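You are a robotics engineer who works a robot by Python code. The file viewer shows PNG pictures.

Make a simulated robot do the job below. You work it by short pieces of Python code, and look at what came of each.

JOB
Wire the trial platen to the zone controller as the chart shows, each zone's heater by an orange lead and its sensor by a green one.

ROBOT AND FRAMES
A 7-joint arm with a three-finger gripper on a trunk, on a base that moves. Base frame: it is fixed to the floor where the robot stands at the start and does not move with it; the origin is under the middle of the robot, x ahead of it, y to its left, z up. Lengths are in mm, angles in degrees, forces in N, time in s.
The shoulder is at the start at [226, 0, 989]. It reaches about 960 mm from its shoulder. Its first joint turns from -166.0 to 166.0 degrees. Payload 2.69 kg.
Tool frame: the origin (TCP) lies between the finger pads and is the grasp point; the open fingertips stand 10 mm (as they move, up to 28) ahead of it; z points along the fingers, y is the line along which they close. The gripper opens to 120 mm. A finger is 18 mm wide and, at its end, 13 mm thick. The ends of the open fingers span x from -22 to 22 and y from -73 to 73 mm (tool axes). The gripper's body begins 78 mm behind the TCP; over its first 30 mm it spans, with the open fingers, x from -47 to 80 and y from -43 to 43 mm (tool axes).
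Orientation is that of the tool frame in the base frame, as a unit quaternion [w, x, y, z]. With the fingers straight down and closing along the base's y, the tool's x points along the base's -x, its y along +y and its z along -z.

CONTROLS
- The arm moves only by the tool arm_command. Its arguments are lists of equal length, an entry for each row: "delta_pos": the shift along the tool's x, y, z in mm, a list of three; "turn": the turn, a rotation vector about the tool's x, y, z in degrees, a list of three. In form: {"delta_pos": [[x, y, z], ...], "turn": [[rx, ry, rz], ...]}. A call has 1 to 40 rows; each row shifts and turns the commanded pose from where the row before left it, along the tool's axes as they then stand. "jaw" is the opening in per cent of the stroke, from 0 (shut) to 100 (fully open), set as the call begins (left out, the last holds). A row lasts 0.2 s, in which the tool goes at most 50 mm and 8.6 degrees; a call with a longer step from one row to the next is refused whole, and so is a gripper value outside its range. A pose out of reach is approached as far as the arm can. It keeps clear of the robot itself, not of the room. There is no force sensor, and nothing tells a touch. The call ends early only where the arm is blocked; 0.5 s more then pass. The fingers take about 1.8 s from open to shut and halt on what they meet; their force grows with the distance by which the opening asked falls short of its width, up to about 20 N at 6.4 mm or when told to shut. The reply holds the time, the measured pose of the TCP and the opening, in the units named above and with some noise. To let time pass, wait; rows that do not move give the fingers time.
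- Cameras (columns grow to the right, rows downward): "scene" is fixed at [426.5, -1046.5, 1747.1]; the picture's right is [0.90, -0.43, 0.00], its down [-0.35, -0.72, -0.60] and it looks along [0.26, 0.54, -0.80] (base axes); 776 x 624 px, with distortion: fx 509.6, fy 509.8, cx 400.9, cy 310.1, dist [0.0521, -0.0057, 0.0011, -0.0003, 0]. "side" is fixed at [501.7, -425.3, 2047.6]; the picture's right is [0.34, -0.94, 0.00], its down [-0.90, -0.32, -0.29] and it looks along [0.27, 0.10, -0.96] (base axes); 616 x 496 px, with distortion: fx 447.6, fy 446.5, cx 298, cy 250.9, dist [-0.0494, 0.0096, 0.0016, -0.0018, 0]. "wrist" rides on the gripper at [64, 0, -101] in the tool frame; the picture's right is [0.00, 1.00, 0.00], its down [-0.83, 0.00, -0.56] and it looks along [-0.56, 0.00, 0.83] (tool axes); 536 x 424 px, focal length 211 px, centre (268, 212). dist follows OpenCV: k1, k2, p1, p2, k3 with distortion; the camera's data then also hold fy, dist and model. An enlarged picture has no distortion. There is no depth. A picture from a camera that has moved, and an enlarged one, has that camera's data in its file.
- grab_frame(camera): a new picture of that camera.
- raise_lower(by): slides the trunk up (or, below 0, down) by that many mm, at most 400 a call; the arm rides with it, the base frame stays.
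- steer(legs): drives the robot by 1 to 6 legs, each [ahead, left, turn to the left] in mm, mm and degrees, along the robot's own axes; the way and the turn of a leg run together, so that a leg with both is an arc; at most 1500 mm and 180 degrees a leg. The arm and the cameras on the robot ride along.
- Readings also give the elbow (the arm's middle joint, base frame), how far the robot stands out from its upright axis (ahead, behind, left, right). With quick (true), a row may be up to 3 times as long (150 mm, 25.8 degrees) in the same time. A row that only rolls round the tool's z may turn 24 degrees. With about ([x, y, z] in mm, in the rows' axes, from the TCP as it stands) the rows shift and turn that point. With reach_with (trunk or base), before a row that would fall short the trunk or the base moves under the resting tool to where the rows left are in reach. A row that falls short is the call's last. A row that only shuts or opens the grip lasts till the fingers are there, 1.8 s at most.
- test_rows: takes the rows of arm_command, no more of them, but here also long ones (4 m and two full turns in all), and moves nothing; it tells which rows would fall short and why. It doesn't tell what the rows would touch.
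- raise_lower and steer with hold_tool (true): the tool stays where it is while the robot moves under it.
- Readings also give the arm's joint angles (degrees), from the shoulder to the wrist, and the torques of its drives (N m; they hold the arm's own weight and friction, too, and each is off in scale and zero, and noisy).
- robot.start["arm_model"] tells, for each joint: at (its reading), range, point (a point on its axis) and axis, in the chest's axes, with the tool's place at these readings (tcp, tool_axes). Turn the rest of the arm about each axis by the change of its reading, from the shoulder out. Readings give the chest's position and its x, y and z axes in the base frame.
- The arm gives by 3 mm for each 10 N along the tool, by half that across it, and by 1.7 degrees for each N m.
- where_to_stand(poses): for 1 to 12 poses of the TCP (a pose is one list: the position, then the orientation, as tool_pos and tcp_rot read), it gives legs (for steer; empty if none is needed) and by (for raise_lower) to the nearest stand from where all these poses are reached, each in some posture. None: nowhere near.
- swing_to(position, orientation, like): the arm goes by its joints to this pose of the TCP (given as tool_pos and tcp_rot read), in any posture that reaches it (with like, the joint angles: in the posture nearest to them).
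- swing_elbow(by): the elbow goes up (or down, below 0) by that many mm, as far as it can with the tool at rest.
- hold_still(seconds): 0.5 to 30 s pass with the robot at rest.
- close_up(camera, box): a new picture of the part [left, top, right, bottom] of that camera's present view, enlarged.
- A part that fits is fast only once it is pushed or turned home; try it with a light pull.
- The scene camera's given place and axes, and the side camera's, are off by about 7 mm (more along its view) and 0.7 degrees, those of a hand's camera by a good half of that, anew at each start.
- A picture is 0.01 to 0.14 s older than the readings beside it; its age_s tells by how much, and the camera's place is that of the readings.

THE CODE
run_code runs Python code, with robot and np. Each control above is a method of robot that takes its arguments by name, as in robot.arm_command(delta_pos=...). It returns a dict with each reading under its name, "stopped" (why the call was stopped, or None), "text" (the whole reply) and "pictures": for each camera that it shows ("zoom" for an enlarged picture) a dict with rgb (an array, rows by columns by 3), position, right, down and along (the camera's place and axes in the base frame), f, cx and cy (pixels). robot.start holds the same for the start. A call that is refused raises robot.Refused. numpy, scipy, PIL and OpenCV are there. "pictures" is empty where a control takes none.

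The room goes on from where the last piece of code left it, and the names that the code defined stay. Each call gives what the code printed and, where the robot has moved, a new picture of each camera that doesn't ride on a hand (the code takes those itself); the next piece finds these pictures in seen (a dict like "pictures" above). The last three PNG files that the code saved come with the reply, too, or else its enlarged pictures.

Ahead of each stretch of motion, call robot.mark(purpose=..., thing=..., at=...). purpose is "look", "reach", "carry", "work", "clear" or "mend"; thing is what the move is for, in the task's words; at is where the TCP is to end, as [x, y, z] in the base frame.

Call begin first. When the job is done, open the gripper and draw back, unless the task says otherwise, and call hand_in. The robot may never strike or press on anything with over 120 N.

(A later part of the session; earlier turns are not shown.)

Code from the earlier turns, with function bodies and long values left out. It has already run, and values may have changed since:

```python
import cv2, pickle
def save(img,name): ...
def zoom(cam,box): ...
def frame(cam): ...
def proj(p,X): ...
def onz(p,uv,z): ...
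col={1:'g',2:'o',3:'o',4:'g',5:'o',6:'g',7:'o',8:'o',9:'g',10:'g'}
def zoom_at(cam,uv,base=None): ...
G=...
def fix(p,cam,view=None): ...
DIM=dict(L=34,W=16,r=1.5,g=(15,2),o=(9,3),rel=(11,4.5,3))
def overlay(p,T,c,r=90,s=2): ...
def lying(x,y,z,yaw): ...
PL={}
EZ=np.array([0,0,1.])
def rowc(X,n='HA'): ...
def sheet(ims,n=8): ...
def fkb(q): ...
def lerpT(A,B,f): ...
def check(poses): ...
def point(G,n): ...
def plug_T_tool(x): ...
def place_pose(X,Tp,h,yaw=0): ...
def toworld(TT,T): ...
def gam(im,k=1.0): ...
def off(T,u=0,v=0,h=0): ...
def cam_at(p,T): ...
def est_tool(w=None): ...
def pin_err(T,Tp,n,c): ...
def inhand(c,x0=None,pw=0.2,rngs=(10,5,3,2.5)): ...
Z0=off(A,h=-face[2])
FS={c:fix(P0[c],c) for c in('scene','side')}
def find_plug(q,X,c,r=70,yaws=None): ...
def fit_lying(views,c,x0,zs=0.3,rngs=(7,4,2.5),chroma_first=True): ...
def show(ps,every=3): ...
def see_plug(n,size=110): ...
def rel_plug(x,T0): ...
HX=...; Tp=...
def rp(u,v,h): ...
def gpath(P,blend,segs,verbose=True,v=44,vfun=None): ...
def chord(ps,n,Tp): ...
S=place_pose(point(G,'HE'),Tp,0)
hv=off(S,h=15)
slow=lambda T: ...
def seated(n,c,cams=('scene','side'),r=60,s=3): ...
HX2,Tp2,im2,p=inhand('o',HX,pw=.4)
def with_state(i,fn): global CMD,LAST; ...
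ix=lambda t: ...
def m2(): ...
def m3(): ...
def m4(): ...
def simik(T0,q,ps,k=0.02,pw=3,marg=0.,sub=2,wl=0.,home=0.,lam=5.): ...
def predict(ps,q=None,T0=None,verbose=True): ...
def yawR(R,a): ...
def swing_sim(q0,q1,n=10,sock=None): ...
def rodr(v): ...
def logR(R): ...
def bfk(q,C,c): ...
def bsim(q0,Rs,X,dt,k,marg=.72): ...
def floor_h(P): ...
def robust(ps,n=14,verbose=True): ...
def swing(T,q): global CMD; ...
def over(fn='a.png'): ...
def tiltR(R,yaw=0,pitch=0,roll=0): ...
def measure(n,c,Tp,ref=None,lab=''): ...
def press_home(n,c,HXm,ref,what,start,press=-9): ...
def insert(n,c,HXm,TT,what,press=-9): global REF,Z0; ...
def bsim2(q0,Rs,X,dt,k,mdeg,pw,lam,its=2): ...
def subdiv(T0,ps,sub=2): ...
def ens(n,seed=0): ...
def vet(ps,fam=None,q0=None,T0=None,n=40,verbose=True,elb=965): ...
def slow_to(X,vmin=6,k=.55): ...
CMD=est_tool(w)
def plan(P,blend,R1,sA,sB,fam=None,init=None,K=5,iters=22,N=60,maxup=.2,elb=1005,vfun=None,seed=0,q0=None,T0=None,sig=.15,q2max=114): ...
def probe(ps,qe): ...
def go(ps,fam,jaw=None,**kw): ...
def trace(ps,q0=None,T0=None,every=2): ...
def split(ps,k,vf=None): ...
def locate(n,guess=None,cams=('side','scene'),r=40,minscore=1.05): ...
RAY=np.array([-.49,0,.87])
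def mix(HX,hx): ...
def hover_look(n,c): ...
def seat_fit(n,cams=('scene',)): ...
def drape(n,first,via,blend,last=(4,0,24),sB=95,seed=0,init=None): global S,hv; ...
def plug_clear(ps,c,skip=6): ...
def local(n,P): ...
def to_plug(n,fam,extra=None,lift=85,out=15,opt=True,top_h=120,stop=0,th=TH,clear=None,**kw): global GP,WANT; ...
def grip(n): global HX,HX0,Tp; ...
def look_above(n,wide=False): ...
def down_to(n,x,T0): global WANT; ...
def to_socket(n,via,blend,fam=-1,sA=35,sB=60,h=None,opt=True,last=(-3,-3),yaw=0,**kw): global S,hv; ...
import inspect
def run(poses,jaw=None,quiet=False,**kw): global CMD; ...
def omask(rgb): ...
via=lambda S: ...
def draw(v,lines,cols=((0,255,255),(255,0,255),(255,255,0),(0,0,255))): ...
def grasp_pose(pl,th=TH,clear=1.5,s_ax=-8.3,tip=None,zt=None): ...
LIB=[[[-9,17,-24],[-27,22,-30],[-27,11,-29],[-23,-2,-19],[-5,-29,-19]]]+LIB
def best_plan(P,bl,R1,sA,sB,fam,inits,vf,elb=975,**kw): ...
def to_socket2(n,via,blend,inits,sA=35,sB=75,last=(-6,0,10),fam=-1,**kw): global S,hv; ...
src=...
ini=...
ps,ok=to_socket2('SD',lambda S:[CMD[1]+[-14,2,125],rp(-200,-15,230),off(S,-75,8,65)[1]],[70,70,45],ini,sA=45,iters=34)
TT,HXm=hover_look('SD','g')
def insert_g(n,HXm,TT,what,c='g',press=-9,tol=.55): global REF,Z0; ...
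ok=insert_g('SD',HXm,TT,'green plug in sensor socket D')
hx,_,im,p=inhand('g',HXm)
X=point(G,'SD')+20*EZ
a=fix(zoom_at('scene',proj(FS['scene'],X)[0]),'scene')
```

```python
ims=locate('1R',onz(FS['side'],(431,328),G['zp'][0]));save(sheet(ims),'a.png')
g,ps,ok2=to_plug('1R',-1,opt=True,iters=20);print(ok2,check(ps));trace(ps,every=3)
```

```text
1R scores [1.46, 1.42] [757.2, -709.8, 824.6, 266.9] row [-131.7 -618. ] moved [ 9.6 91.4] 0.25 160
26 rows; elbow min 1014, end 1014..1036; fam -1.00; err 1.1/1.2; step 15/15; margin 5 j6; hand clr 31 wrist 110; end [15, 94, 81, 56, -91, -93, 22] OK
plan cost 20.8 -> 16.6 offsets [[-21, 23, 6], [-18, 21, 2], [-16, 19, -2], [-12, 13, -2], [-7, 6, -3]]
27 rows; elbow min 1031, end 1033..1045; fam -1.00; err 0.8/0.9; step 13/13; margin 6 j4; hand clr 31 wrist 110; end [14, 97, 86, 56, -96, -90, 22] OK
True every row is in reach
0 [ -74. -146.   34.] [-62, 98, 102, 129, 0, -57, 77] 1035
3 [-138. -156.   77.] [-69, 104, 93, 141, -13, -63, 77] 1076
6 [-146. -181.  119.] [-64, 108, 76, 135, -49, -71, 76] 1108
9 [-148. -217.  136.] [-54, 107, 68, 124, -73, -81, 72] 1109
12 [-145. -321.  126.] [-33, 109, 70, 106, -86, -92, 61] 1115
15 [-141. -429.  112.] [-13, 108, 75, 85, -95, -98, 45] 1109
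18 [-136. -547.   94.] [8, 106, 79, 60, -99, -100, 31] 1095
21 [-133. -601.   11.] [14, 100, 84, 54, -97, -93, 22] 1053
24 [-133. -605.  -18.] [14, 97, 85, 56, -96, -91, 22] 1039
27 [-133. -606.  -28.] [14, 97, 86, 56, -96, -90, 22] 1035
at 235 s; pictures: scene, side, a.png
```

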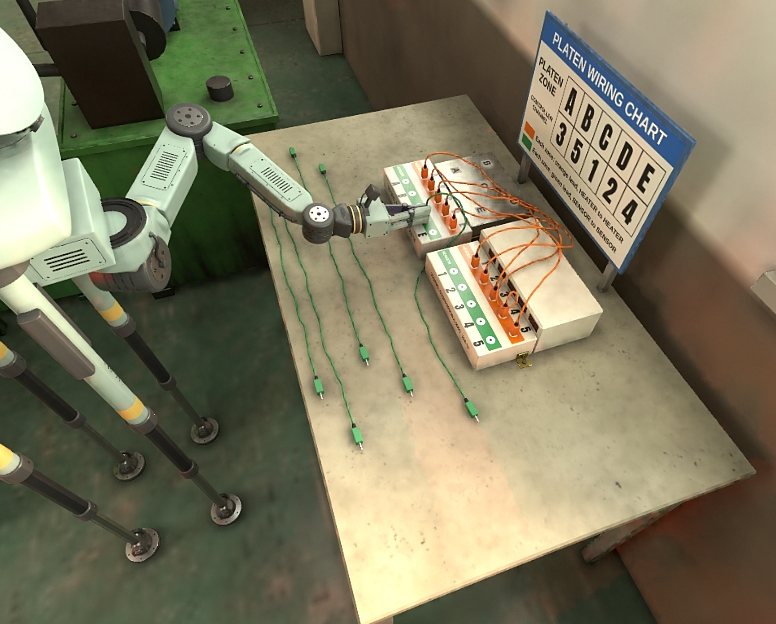

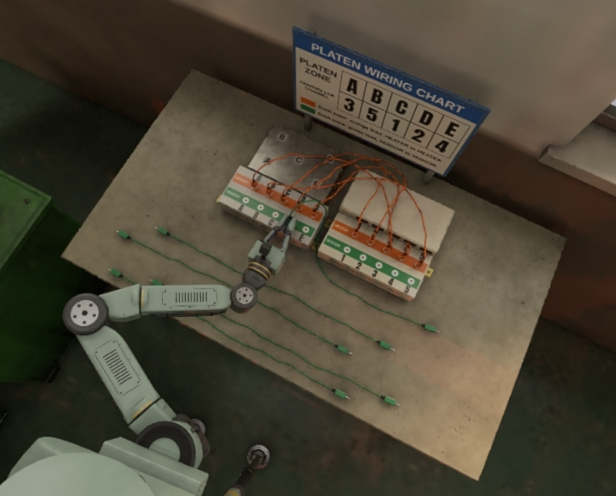

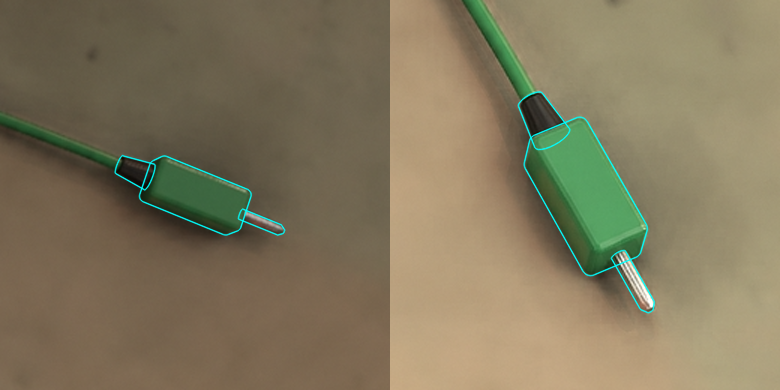

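```python
robot.mark(purpose='reach',thing='free plug of the zone D green lead',at=g[1].tolist())
go(ps,-1,jaw=24)
grip('1R')
_=seat_fit('SD')
```

```text
t 241.7 pos [757.5, -695.7, 851.2] w 23.9 q [14, 98, 87, 56, -98, -90, 22] elbow [609, -337, 1038] chest z 987.3 stop None
   meas-cmd [-0.3  2.   1. ] rot(tool) [-0.06, 0.22, -0.23]
1R seen [756.3, -713.8, 824.8, 267.5] vs fixed [-0.9, -3.9, 0.2, 0.6] 0.34 188 tool-cmd [0.  1.8 0.7]
rel [-5.99, -0.61, 1.93, -0.05, -0.15, -0.5] vs wanted [-5.7 -0.6  1.3 -0.  -0.1 -0.5]
correct
1R seen [755.5, -709.5, 824.9, 267.2] vs fixed [-1.7, 0.4, 0.2, 0.3] 0.39 259 tool-cmd [-1.5  4.6  0.8]
rel [1.09, 0.53, 0.47, 0.15, -0.27, -0.16]
t 243.2 pos [755.5, -702.1, 851.0] w 13.9 q [15, 98, 87, 55, -98, -90, 22] elbow [608, -344, 1037] chest z 987.1 stop None
   meas-cmd [-1.4  1.3  1.3] rot(tool) [-0.06, 0.22, -0.23]
in hand [2.01, -0.1, 0.5, 0.02, -0.29, -0.27] 0.12 49
HX [2.2, -0.1, 0.16, 0.02, -0.29, -0.27]
SD gap 0.17 yaw -1.6 0.17 85
at 243 s; pictures: scene, side, a.png
```

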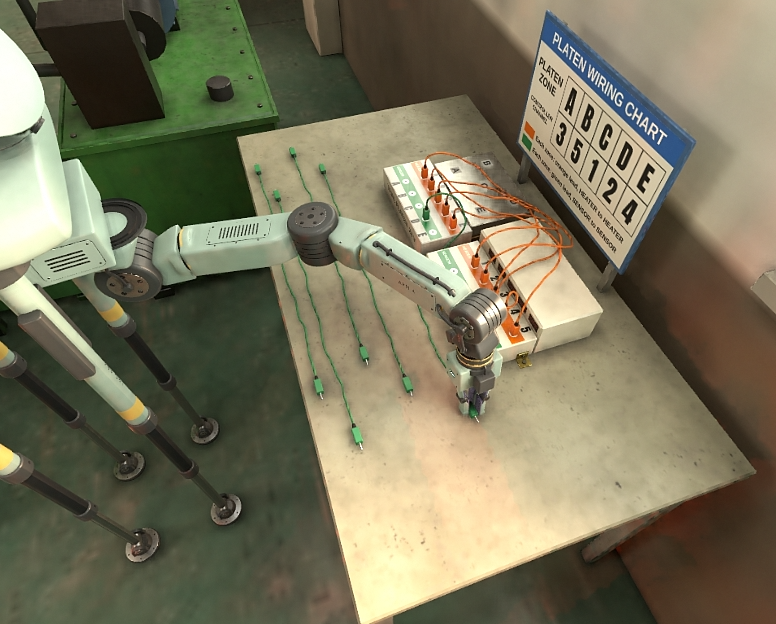

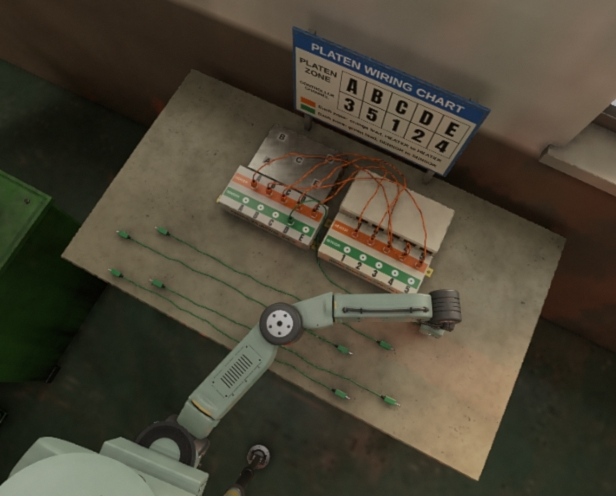

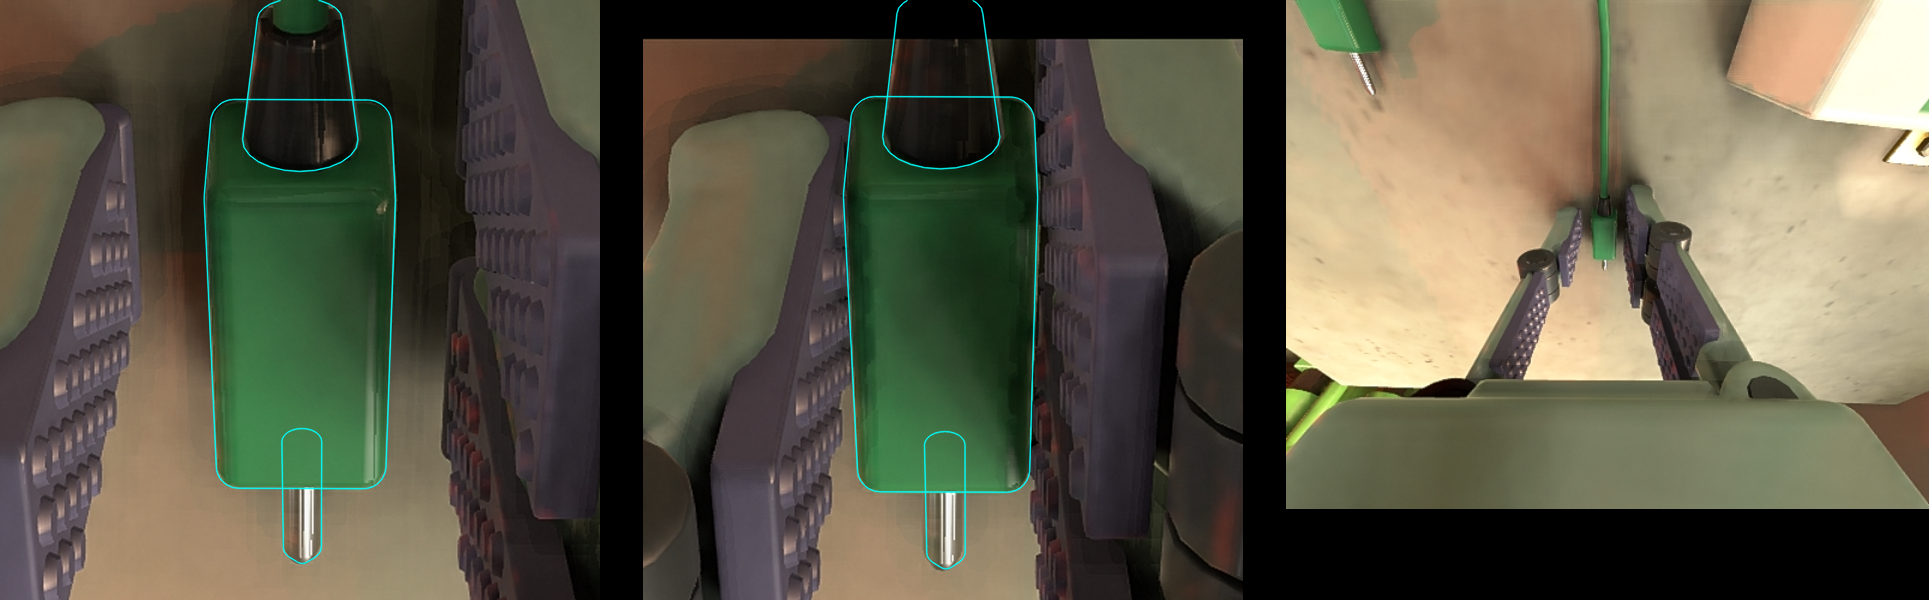

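```python
def finger_gap(hx):
    T=plug_T_tool(np.array(hx,float));out=[]
    for P in [(-22,10,27.7),(-22,10,20),(-22,10,0)]:
        out.append(round(15-(T[0].T@(np.array(P)-T[1]))[0],2))
    return out
for hx in [HX,[.76,-.1,1.19,0,-3,0],[-.66,0,.17,0,0,0],[-.25,0,2,0,-3.07,0]]: print(np.round(hx,2),finger_gap(hx))
b=fix(zoom_at('scene',proj(FS['scene'],CMD[1]-20*EZ)[0]),'scene');w=frame('wrist');T0=est_tool(w)
save(overlay(b,toworld(T0,plug_T_tool(HX)),'g',100,3.5),'a.png')
```

```text
[ 2.2 -0.1  0.2  0.  -0.3 -0.3] [np.float64(-1.05), np.float64(-0.02), np.float64(2.67)]
[ 0.8 -0.1  1.2  0.  -3.   0. ] [np.float64(0.49), np.float64(1.16), np.float64(2.9)]
[-0.7  0.   0.2  0.   0.   0. ] [np.float64(1.83), np.float64(2.9), np.float64(5.69)]
[-0.2  0.   2.   0.  -3.1  0. ] [np.float64(1.56), np.float64(2.22), np.float64(3.94)]
at 243 s; pictures: a.png
```

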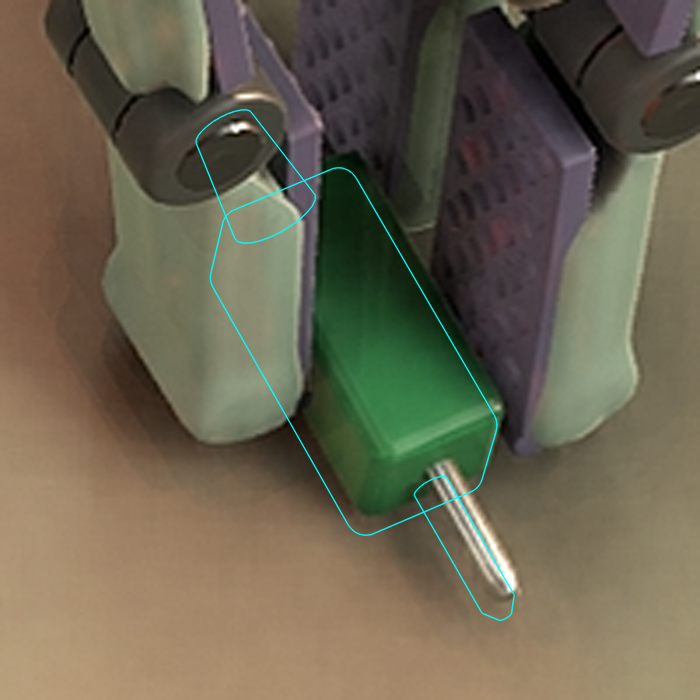

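```python
x=PL['1R'];a_=np.array([np.cos(np.radians(x[3])),np.sin(np.radians(x[3])),0])
T=(CMD[0],CMD[1]-3.0*a_-np.array([0,0,.3]))
robot.mark(purpose='mend',thing='grip on the free plug of the zone D green lead',at=T[1].tolist())
run([CMD,T,T],jaw=19.5,quiet=True)
x,T0,im,w=see_plug('1R',90);hx=rel_plug(x,T0);print(np.round(hx,2))
def close_on(c,hx):
    global HX,HX0,Tp
    r=run([CMD],jaw=0)
    HX0,Tp,im2,p=inhand(c,[hx[0]-1,-.1,hx[2]+.5,0,hx[4],0])
    HX=HX0.copy();dz=np.clip(((hx[2]+.05)+(HX0[2]-.7))/2,HX0[2]-1.3,HX0[2]+.2)-HX0[2];HX[:3]+=RAY*dz/.87;Tp=plug_T_tool(HX);print('HX',np.round(HX,2).tolist(),'finger gap',finger_gap(HX)[0])
    if not 12.5<r['gripper_width']<15.5: raise RuntimeError('odd width')
    return im2
assert -3<hx[0]<.3
im2=close_on('g',hx);save(sheet([im,im2]),'a.png')
```

```text
1R seen [754.7, -709.3, 825.5, 267.1] vs fixed [-2.4, 0.5, 0.9, 0.2] 0.27 259 tool-cmd [-4.3  0.6  0.7]
[ 2.4  2.4 -0.7  0.1 -0.  -0.2]
Traceback (most recent call last):
  File "code131", line 13, in <module>
    assert -3<hx[0]<.3
           ^^^^^^^^^^^
AssertionError
at 244 s; pictures: scene, side, 1123_zoom.png
```

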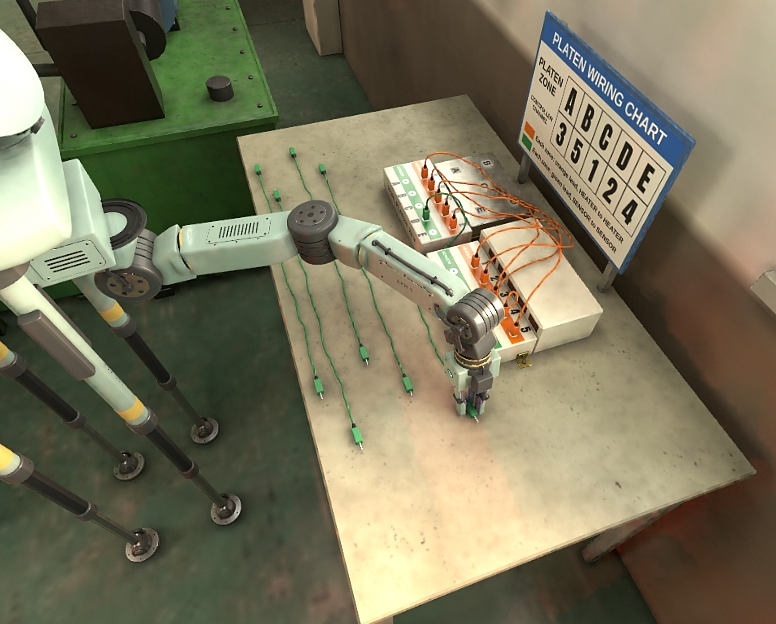

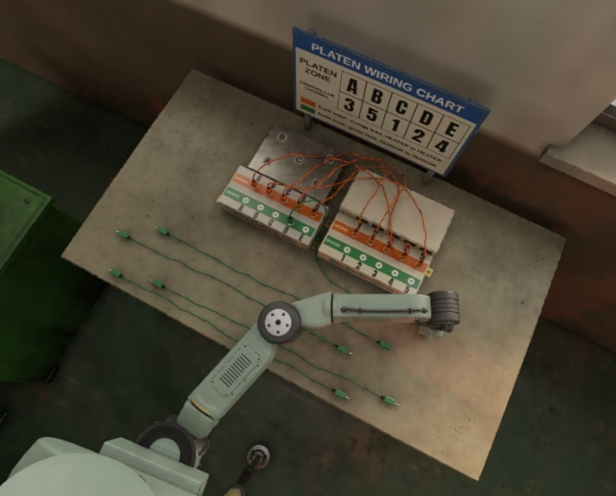

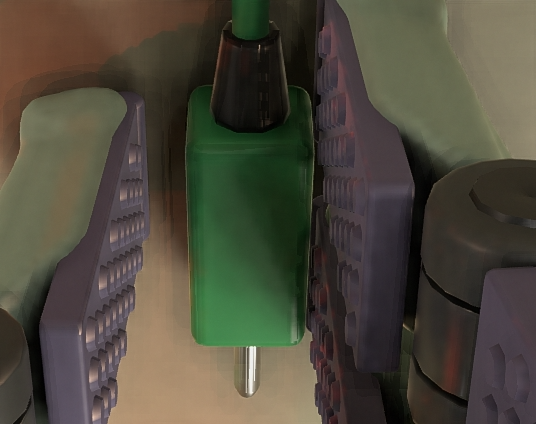

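```python
d=hx[:3]-np.array([-1.0,0,.5]);T=(CMD[0],CMD[1]+CMD[0]@d);print(np.round(T[1]-CMD[1],1))
robot.mark(purpose='mend',thing='grip on the free plug of the zone D green lead',at=T[1].tolist())
run([lerpT(CMD,T,.6),T,T,T],jaw=23,quiet=True)
x,T0,im,w=see_plug('1R',90);hx=rel_plug(x,T0);print(np.round(hx,2))
assert -3.3<hx[0]<.6 and abs(hx[1])<2.5
im2=close_on('g',hx);save(sheet([im,im2]),'a.png')
```

```text
[2.6 3.3 0.7]
1R seen [754.8, -710.3, 824.6, 267.2] vs fixed [-2.4, -0.5, -0.0, 0.3] 0.25 242 tool-cmd [-3.1  1.   0.3]
[-2.4 -0.9  1.2 -0.2 -0.1 -0.4]
t 246.2 pos [758.9, -693.6, 850.8] w 14.3 q [14, 98, 87, 56, -98, -90, 22] elbow [612, -336, 1038] chest z 987.1 stop None
   meas-cmd [-0.7  3.5  0.7] rot(tool) [0.12, 0.05, 0.17]
in hand [-3.75, -0.1, 1.42, 0.01, -0.07, -0.19] 0.05 47
HX [-3.51, -0.1, 0.99, 0.01, -0.07, -0.19] finger gap 4.73
at 246 s; pictures: scene, side, a.png
```

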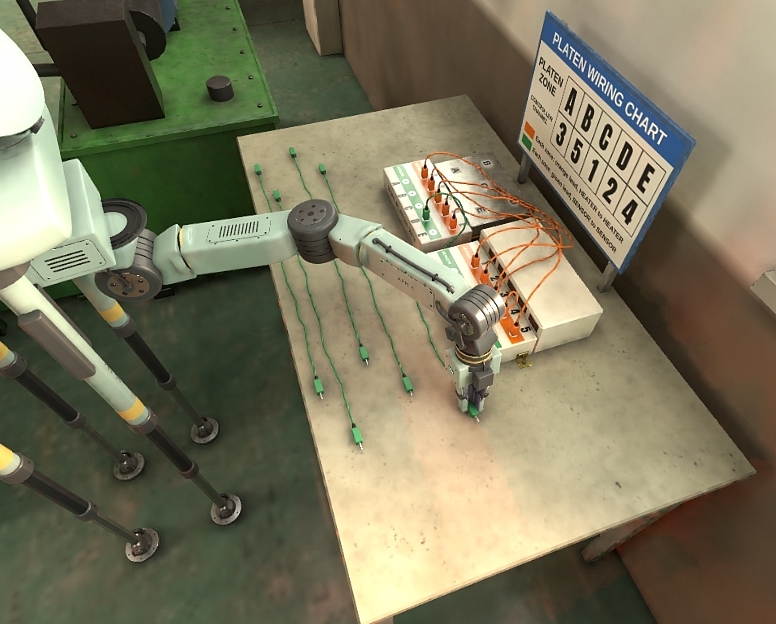

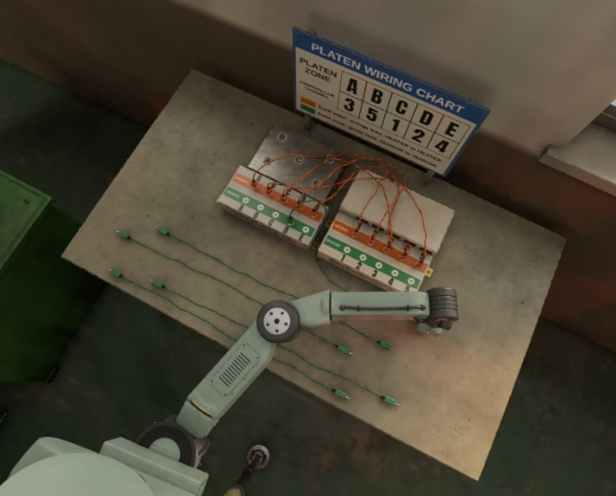

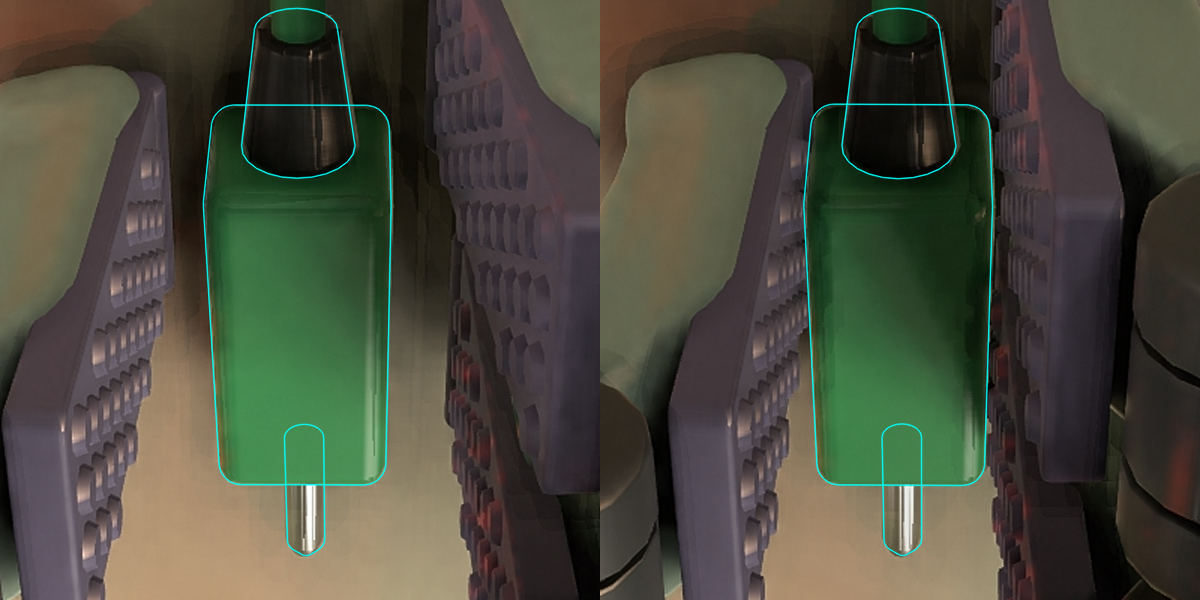

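```python
def drape2(n,first,via,blend,inits,last=(1,0,28),sB=150):
    global S,hv
    c='o' if n[0]=='H' else 'g';S=off(place_pose(point(G,n),plug_T_tool(HX),0),1.8,-.7,3.0);hv=off(S,h=DIM[c][0]+4.5)
    P=list(via(S))+[off(S,*last)[1],hv[1]];vf=slow_to(hv[1],7,.55)
    ps,ok=best_plan(P,blend,S[0],35,sB,-1,inits,vf,elb=958,K=7,iters=30,N=80,maxup=.25,q2max=116)
    print(ok,'chord',round(chord(ps,first,Tp)));plug_clear(ps,c);return ps,vf
D0=[[-21,-17,2],[-38,-22,6],[-52,-29,6],[-57,-37,6],[-57,-42,1],[-50,-37,-6],[-36,-19,-20]]
via=lambda S:[CMD[1]+[0,45,180],rp(-90,-400,470),rp(135,-245,505),rp(170,-360,300),off(S,140,0,165)[1],off(S,8,0,110)[1]]
ps,vf=drape2('S2','SD',via,[90,130,100,90,60,40,8],[D0,D0],last=(1,0,30),sB=170)
trace(ps,every=3)
```

```text
plan cost 21.9 -> 22.2 offsets [[-20, -16, 1], [-37, -22, -1], [-51, -27, -2], [-54, -34, -3], [-54, -38, -3], [-47, -36, -7], [-36, -20, -17]]
39 rows; elbow min 971, end 971..1100; fam -1.00; err 0.6/0.8; step 9/9; margin 2 j2; hand clr 36 wrist 126; end [-27, 100, 100, 122, -10, -85, 78] OK
plan cost 21.9 -> 22.2 offsets [[-20, -19, 1], [-37, -23, 1], [-50, -28, -2], [-54, -33, -3], [-52, -37, -2], [-45, -36, -6], [-34, -21, -18]]
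39 rows; elbow min 970, end 970..1099; fam -1.00; err 0.7/0.8; step 9/10; margin 2 j2; hand clr 36 wrist 126; end [-27, 100, 99, 122, -10, -85, 78] OK
chose 0
True chord 501
plug clearance 26 at [ -72. -370.   74.] | hand 35 [ 22.  33. -20.] [-131. -604.  -24.]
0 [-132. -601.  -13.] [14, 99, 86, 55, -98, -91, 22] 1044
3 [-135. -572.  101.] [9, 108, 81, 60, -100, -95, 22] 1102
6 [-128. -530.  212.] [-5, 114, 72, 78, -91, -87, 22] 1146
9 [-111. -473.  325.] [-16, 115, 59, 87, -79, -81, 28] 1155
12 [ -78. -408.  433.] [-21, 115, 51, 86, -65, -75, 37] 1158
15 [  12. -330.  486.] [-21, 113, 55, 77, -46, -64, 48] 1148
18 [ 122. -271.  477.] [-15, 110, 63, 59, -26, -46, 55] 1124
21 [ 158. -322.  368.] [-15, 101, 72, 63, -9, -33, 57] 1065
24 [ 146. -357.  287.] [-18, 105, 85, 71, -17, -36, 70] 1082
27 [  89. -367.  222.] [-21, 111, 93, 87, -26, -54, 84] 1117
30 [ -26. -370.  160.] [-27, 111, 91, 112, -25, -75, 83] 1113
33 [ -71. -370.   83.] [-27, 103, 97, 121, -15, -84, 78] 1066
36 [ -73. -370.   57.] [-27, 101, 99, 122, -11, -85, 78] 1047
at 246 s; pictures: scene, side
```

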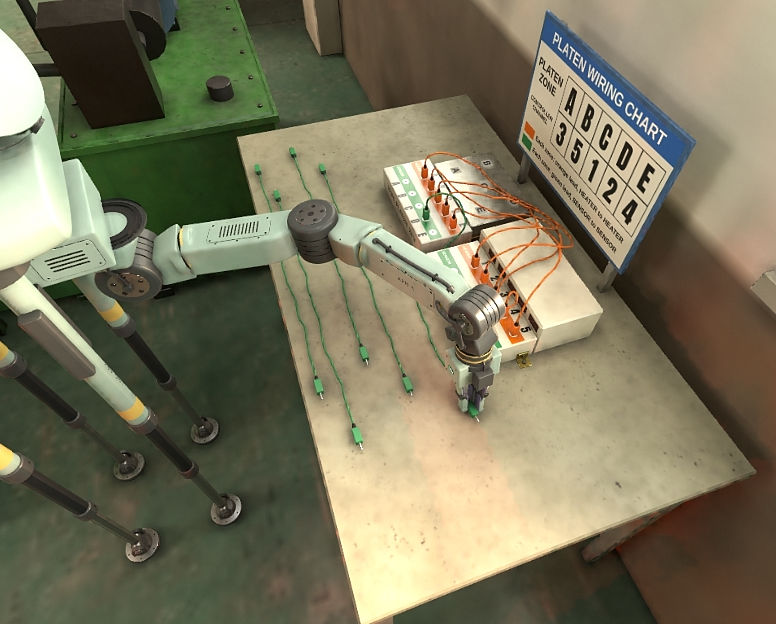

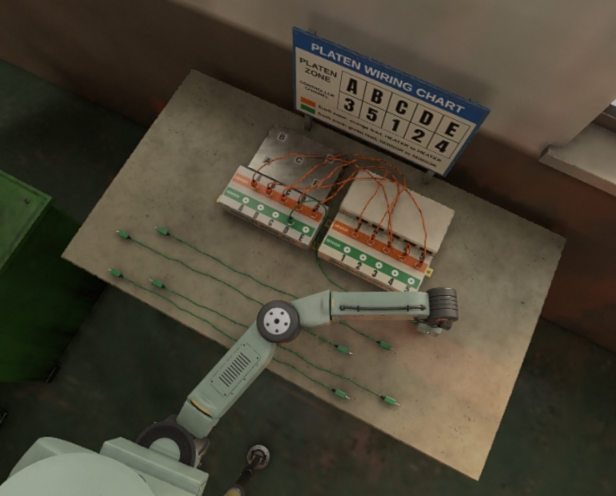

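```python
via=lambda S:[CMD[1]+[0,20,190],rp(-80,-465,490),rp(135,-285,525),rp(170,-365,300),off(S,140,0,165)[1],off(S,8,0,110)[1]]
ps,vf=drape2('S2','SD',via,[90,130,100,90,60,40,8],[D0],last=(1,0,30),sB=170)
k=int(np.argmin([np.linalg.norm(rowc(T[1])-np.array([130,-365,265])) for T in ps]));print(len(ps),k)
p1,p2=split(ps,k,vf)
robot.mark(purpose='carry',thing='green lead of zone D to controller sensor socket 2',at=S[1].tolist())
go(p1,-1,elb=955)
a=zoom('side',[220,80,460,290]);b=zoom('scene',[400,80,650,320])
save(sheet([gam(a['rgb']),b['rgb']]),'a.png')
```

```text
plan cost 25.1 -> 23.2 offsets [[-26, -18, 0], [-43, -24, -2], [-58, -29, -8], [-58, -36, -10], [-55, -38, -10], [-47, -36, -10], [-35, -20, -20]]
40 rows; elbow min 967, end 967..1100; fam -1.00; err 0.6/0.7; step 9/10; margin 1 j2; hand clr 36 wrist 126; end [-27, 100, 99, 122, -10, -85, 78] OK
chose 0
True chord 534
plug clearance 26 at [ -72. -370.   73.] | hand 35 [ 22.  33. -20.] [-131. -605.  -24.]
40 26
t 252.2 pos [1051.7, -495.1, 1138.9] w 14.3 q [-20, 108, 90, 76, -23, -39, 78] elbow [611, -134, 1100] chest z 987.7 stop None
   meas-cmd [-0.6  1.  -3.2] rot(tool) [-0.03, -0.5, 0.06]
at 252 s; pictures: scene, side, a.png
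```

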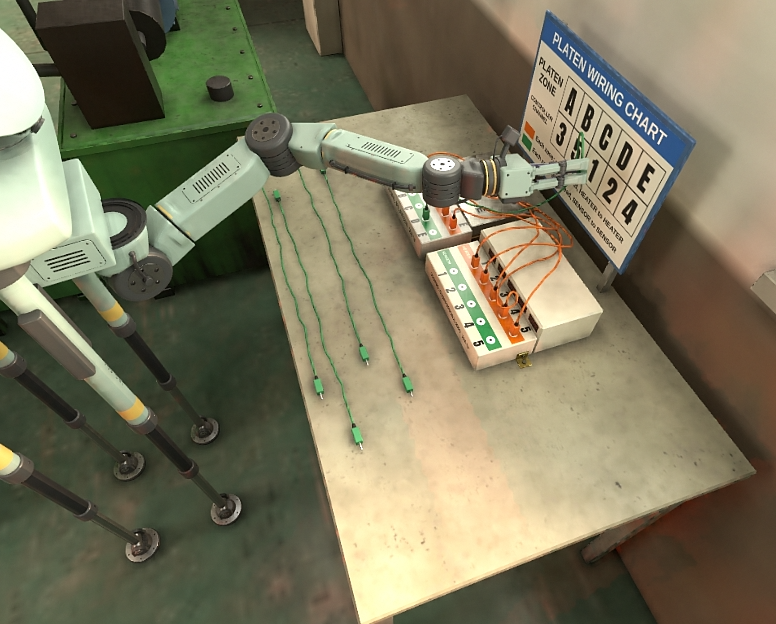

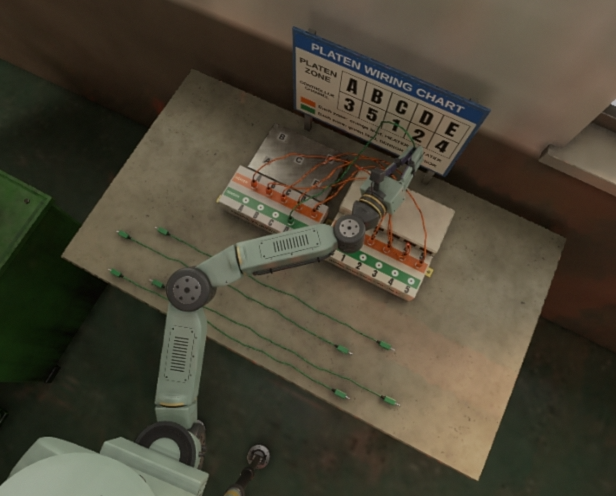

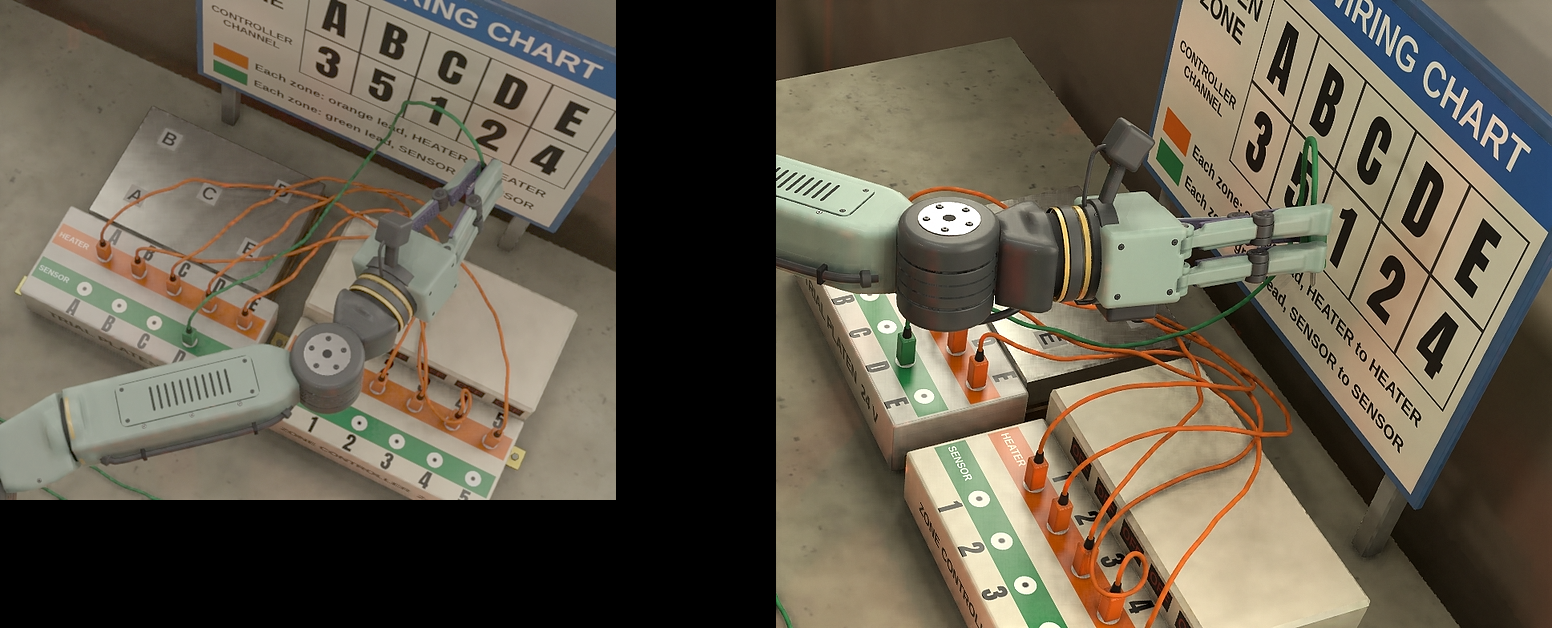

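```python
go(p2+[hv],-1,elb=955)
TT,HXm=hover_look('S2','g')
```

```text
t 255.5 pos [846.4, -471.9, 927.6] w 14.3 q [-26, 102, 101, 122, -12, -85, 75] elbow [607, -92, 1056] chest z 987.6 stop None
   meas-cmd [-2.1 -0.3 -2. ] rot(tool) [-0.02, -0.3, 0.15]
sockets [('S2', 75), ('S1', 41), ('S4', 82), ('S5', 76), ('SE', 85)] max res 1.5 shift [-0.82, 0.68, -1.65, 0.05, 0.02, -0.09]
in hand [-4.27, -0.1, 2.24, 0.03, -0.02, -0.34] 0.16 48
HXm [-3.55, -0.1, 0.96, 0.01, -0.07, -0.27] tip [-1.08, -0.62, 4.41] tool-cmd [-2.7  0.4 -3. ]
at 256 s; pictures: scene, side, a.png
```

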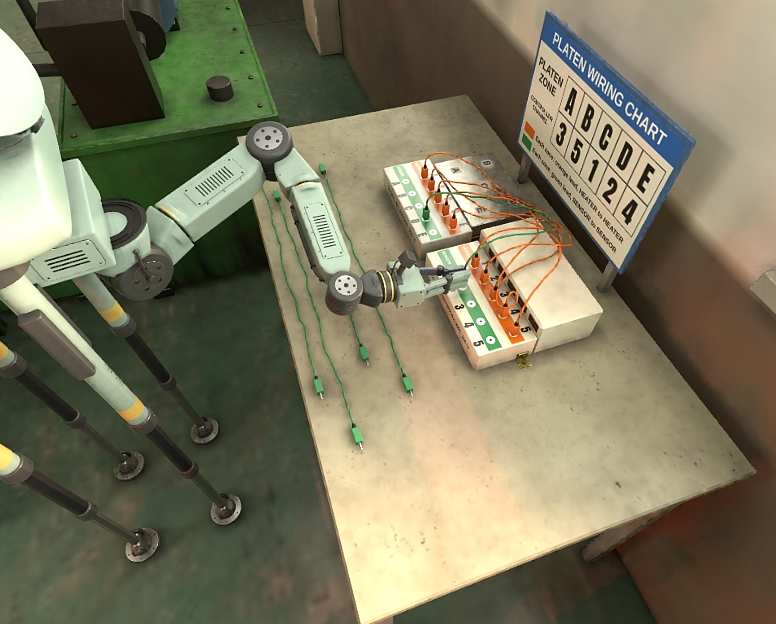

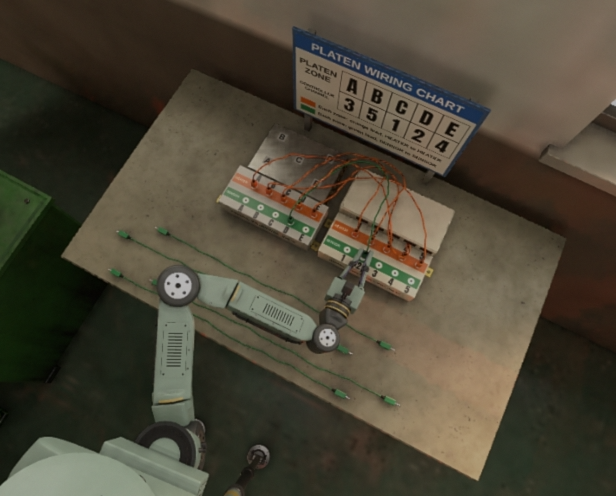

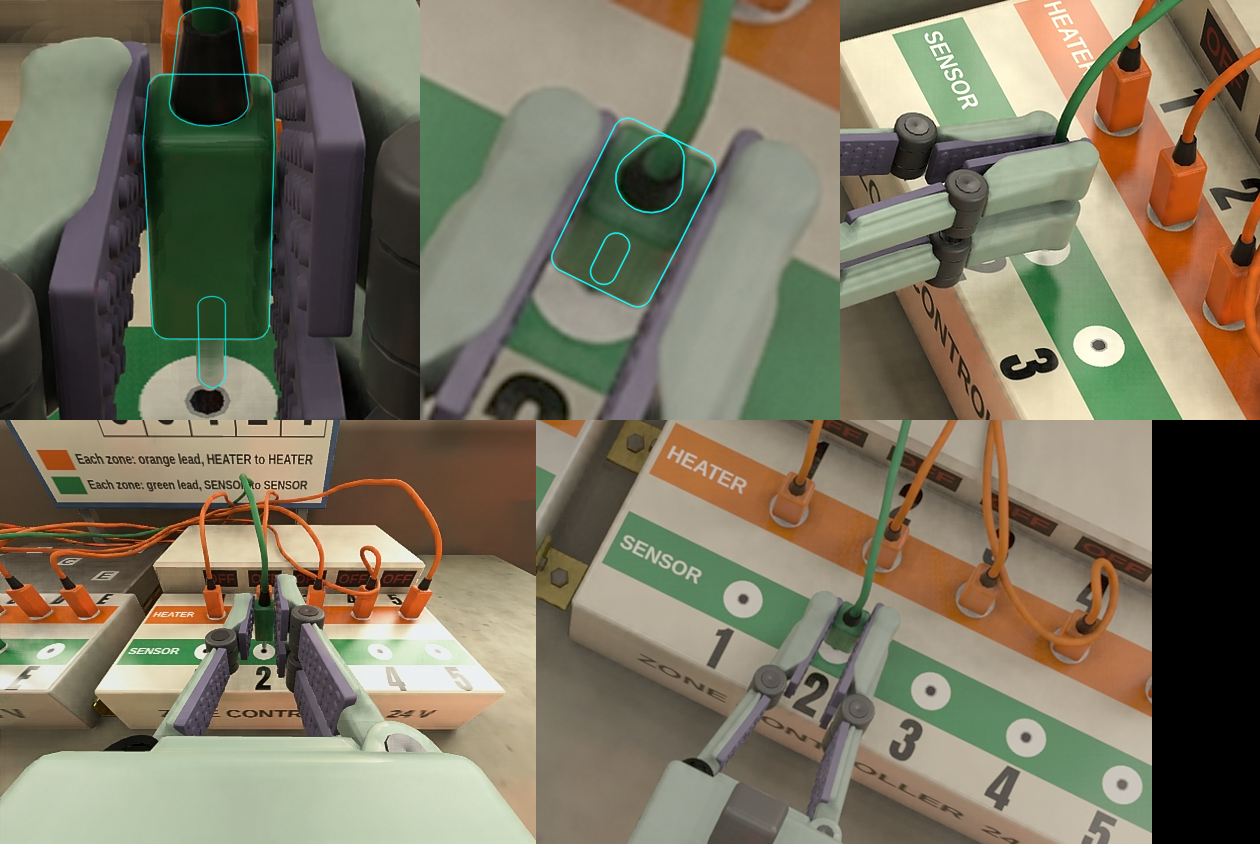

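```python
ok=insert_g('S2',HXm,TT,'green plug in controller sensor socket 2')
ims=locate('9L');save(sheet(ims),'a.png')
if ok:
    g,ps,ok2=to_plug('9L',1,iters=30);print(ok2,check(ps));trace(ps,every=3)
```

```text
entered tip [0.14, -0.26, -4.35] face [0.13, -0.25, 9.65] n 4 F [-0.4 -1.4  2.6]
in hand [-3.6, -0.1, 1.14, -0.0, -0.06, 0.07] 0.42 46
pressed tip [0.78, -0.36, -14.19] face [0.6, -0.29, -0.2] n 4 F [-5.  -0.4 15.2]
pulled tip [0.8, -0.26, -14.06] face [0.9, -0.23, -0.06] n 4 F [-1.3 -3.6 -2.9]
HOLDS
9L scores [0.89, 1.32] [620.6, 46.6, 824.6, 83.1] row [-370.1  112.8] moved [ 0.  -0.1] 0.17 57
position error 20.974793244765877
30 rows; elbow min 1024, end 1070..1133; fam 1.00; err 28.5/39.2; step 19/20; margin 0 j2; hand clr 31 wrist 112; end [-96, 108, 84, 121, 79, 88, 70] BAD
plan cost 53.0 -> 24.8 offsets [[-18, -13, -44], [-24, -2, -40], [-33, 7, -33], [-37, 16, -20], [-32, 18, -16]]
32 rows; elbow min 1004, end 1070..1126; fam 1.00; err 0.6/0.8; step 15/15; margin 1 j2; hand clr 31 wrist 112; end [-96, 106, 83, 121, 80, 90, 70] OK
True every row is in reach
0 [ -73. -369.   36.] [-26, 101, 103, 122, -10, -85, 74] 1047
3 [-141. -360.   78.] [-34, 104, 96, 136, -13, -87, 76] 1070
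6 [-161. -337.  121.] [-57, 102, 90, 140, -3, -48, 80] 1063
9 [-180. -306.  138.] [-70, 94, 87, 133, 8, -5, 82] 1012
12 [-219. -227.  132.] [-82, 106, 84, 124, 6, 30, 77] 1089
15 [-274. -114.  117.] [-88, 111, 85, 110, 11, 66, 75] 1120
18 [-320.  -18.  105.] [-86, 113, 86, 96, 23, 94, 80] 1127
21 [-345.   33.   98.] [-90, 116, 80, 101, 40, 97, 83] 1150
24 [-365.   77.   71.] [-96, 117, 75, 113, 61, 93, 77] 1156
27 [-370.   97.   -3.] [-96, 109, 81, 121, 76, 90, 71] 1110
30 [-370.  100.  -23.] [-96, 106, 82, 121, 80, 91, 70] 1088
33 [-370.  101.  -28.] [-96, 104, 82, 121, 81, 92, 70] 1079
at 259 s; pictures: scene, side, a.png
```

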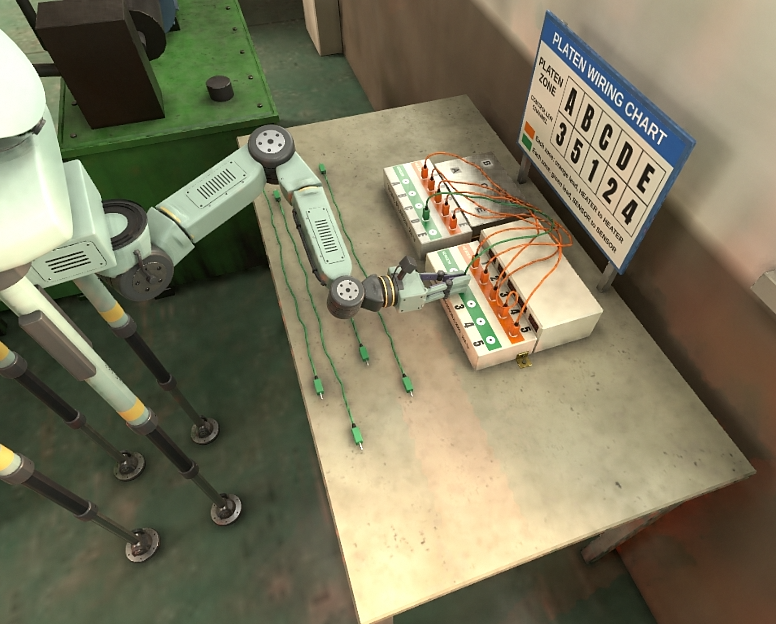

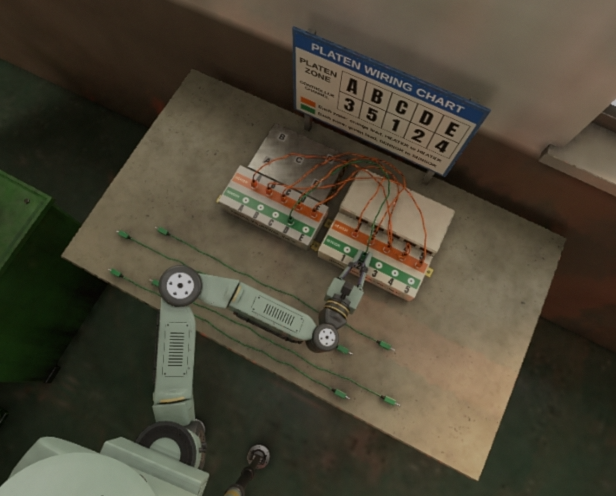

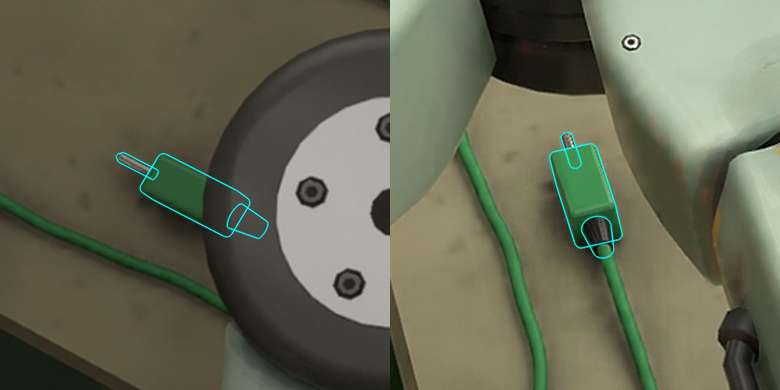

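```python
def see_plug(n,size=110):
    c=col[int(n[:-1])];w=frame('wrist');T0=est_tool(w);X=PL[n][:3];gq=proj(cam_at(w,T0),X)[0]
    hw,hh=size/2,size/2*424/536;p=zoom('wrist',[gq[0]-hw,gq[1]-hh,gq[0]+hw,gq[1]+hh]);q=cam_at(p,T0)
    b=find_plug(q,X,c,r=36,yaws=PL[n][3]+np.array([-4,0,4]));cands=[np.array([b[1],b[2],G['zp'][0],PL[n][3]]),PL[n]+[-1,.5,.7,0]]
    fits=[fit_lying([q],c,np.r_[x0[:2],G['zp'][0],x0[3]],zs=.35,rngs=(10,5,2.5)) for x0 in cands]
    x,e,k=max(fits,key=lambda f:f[2]-100*f[1])
    print(n,'seen',np.round(x,1).tolist(),'vs fixed',np.round(x-PL[n],1).tolist(),round(e,2),[f[2] for f in fits],'tool-cmd',np.round(T0[1]-CMD[1],1))
    return x,T0,overlay(q,lying(*x),c,200,1.5),w
def grip(n):
    c=col[int(n[:-1])];x,T0,im,w=see_plug(n,90);hx=rel_plug(x,T0);d=hx-WANT;print('rel',np.round(hx,2).tolist(),'vs wanted',np.round(d,1))
    if not(abs(d[1])<3 and -2.2<d[0]<1.4 and -2<d[2]<1.3 and abs(d[5])<5):
        if abs(d[1])>6 or abs(d[0])>4.5 or abs(d[2])>6 or abs(d[5])>14: save(sheet([im,w['rgb']]),'a.png');raise RuntimeError('plug not where expected')
        Rn=yawR(CMD[0],-d[5]) if abs(d[5])>3 else CMD[0];print('correct')
        T=(Rn,CMD[1]+CMD[0]@d[:3]*.8);run([lerpT(CMD,T,.7),T,T],quiet=True)
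        x,T0,im,w=see_plug(n,90);hx=rel_plug(x,T0);print('rel',np.round(hx,2).tolist())
        if not -3.2<hx[0]<1.3: save(sheet([im,w['rgb']]),'a.png');raise RuntimeError('check grip')
    im2=close_on(c,hx);save(sheet([im,im2,cv2.resize(w['rgb'],None,fx=1.2,fy=1.2)]),'a.png')
for z in (800,900,1000): print(z,np.round(onz(FS['scene'],(277,122),z)),np.round(onz(FS['side'],(52,197),z)),np.round(onz(FS['scene'],(62,152),z)))
robot.mark(purpose='reach',thing='green lead for zone E, left plug',at=g[1].tolist())
go(ps,1,jaw=23)
grip('9L')
_=seat_fit('S2')
```

```text
800 [737. 400. 800.] [761. 483. 800.] [142. 514. 800.]
900 [704. 246. 900.] [740. 411. 900.] [173. 348. 900.]
1000 [ 671.   92. 1000.] [ 720.  339. 1000.] [ 204.  181. 1000.]
t 266.0 pos [617.0, 36.9, 850.5] w 22.8 q [-96, 108, 84, 122, 80, 88, 70] elbow [275, 132, 1099] chest z 988.7 stop None
   meas-cmd [-2.1  2.4  0.3] rot(tool) [-0.07, 0.12, 0.05]
9L seen [619.4, 46.8, 825.2, 83.4] vs fixed [-1.2, 0.2, 0.6, 0.4] 0.2 [250, 262] tool-cmd [-1.7  2.8  0.2]
rel [2.14, -0.84, -0.08, 0.01, -0.06, -0.4] vs wanted [ 2.5 -0.8 -0.7  0.  -0.1 -0.4]
correct
9L seen [619.1, 46.8, 825.5, 83.4] vs fixed [-1.5, 0.1, 0.9, 0.3] 0.25 [259, 255] tool-cmd [-2.   2.3  0.4]
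rel [-0.29, -0.14, 0.35, 0.04, -0.02, -0.35]
t 267.5 pos [617.1, 34.4, 850.7] w 14.6 q [-96, 108, 84, 122, 80, 88, 70] elbow [278, 132, 1100] chest z 988.6 stop None
   meas-cmd [-2.5  2.   0.2] rot(tool) [-0.07, 0.12, 0.05]
in hand [-1.37, -0.1, 1.68, 0.03, -0.0, -0.46] 0.14 48
HX [-0.81, -0.1, 0.69, 0.03, -0.0, -0.46] finger gap 1.98
S2 gap 0.54 yaw -1.5 0.22 92
at 268 s; pictures: scene, side, a.png
```

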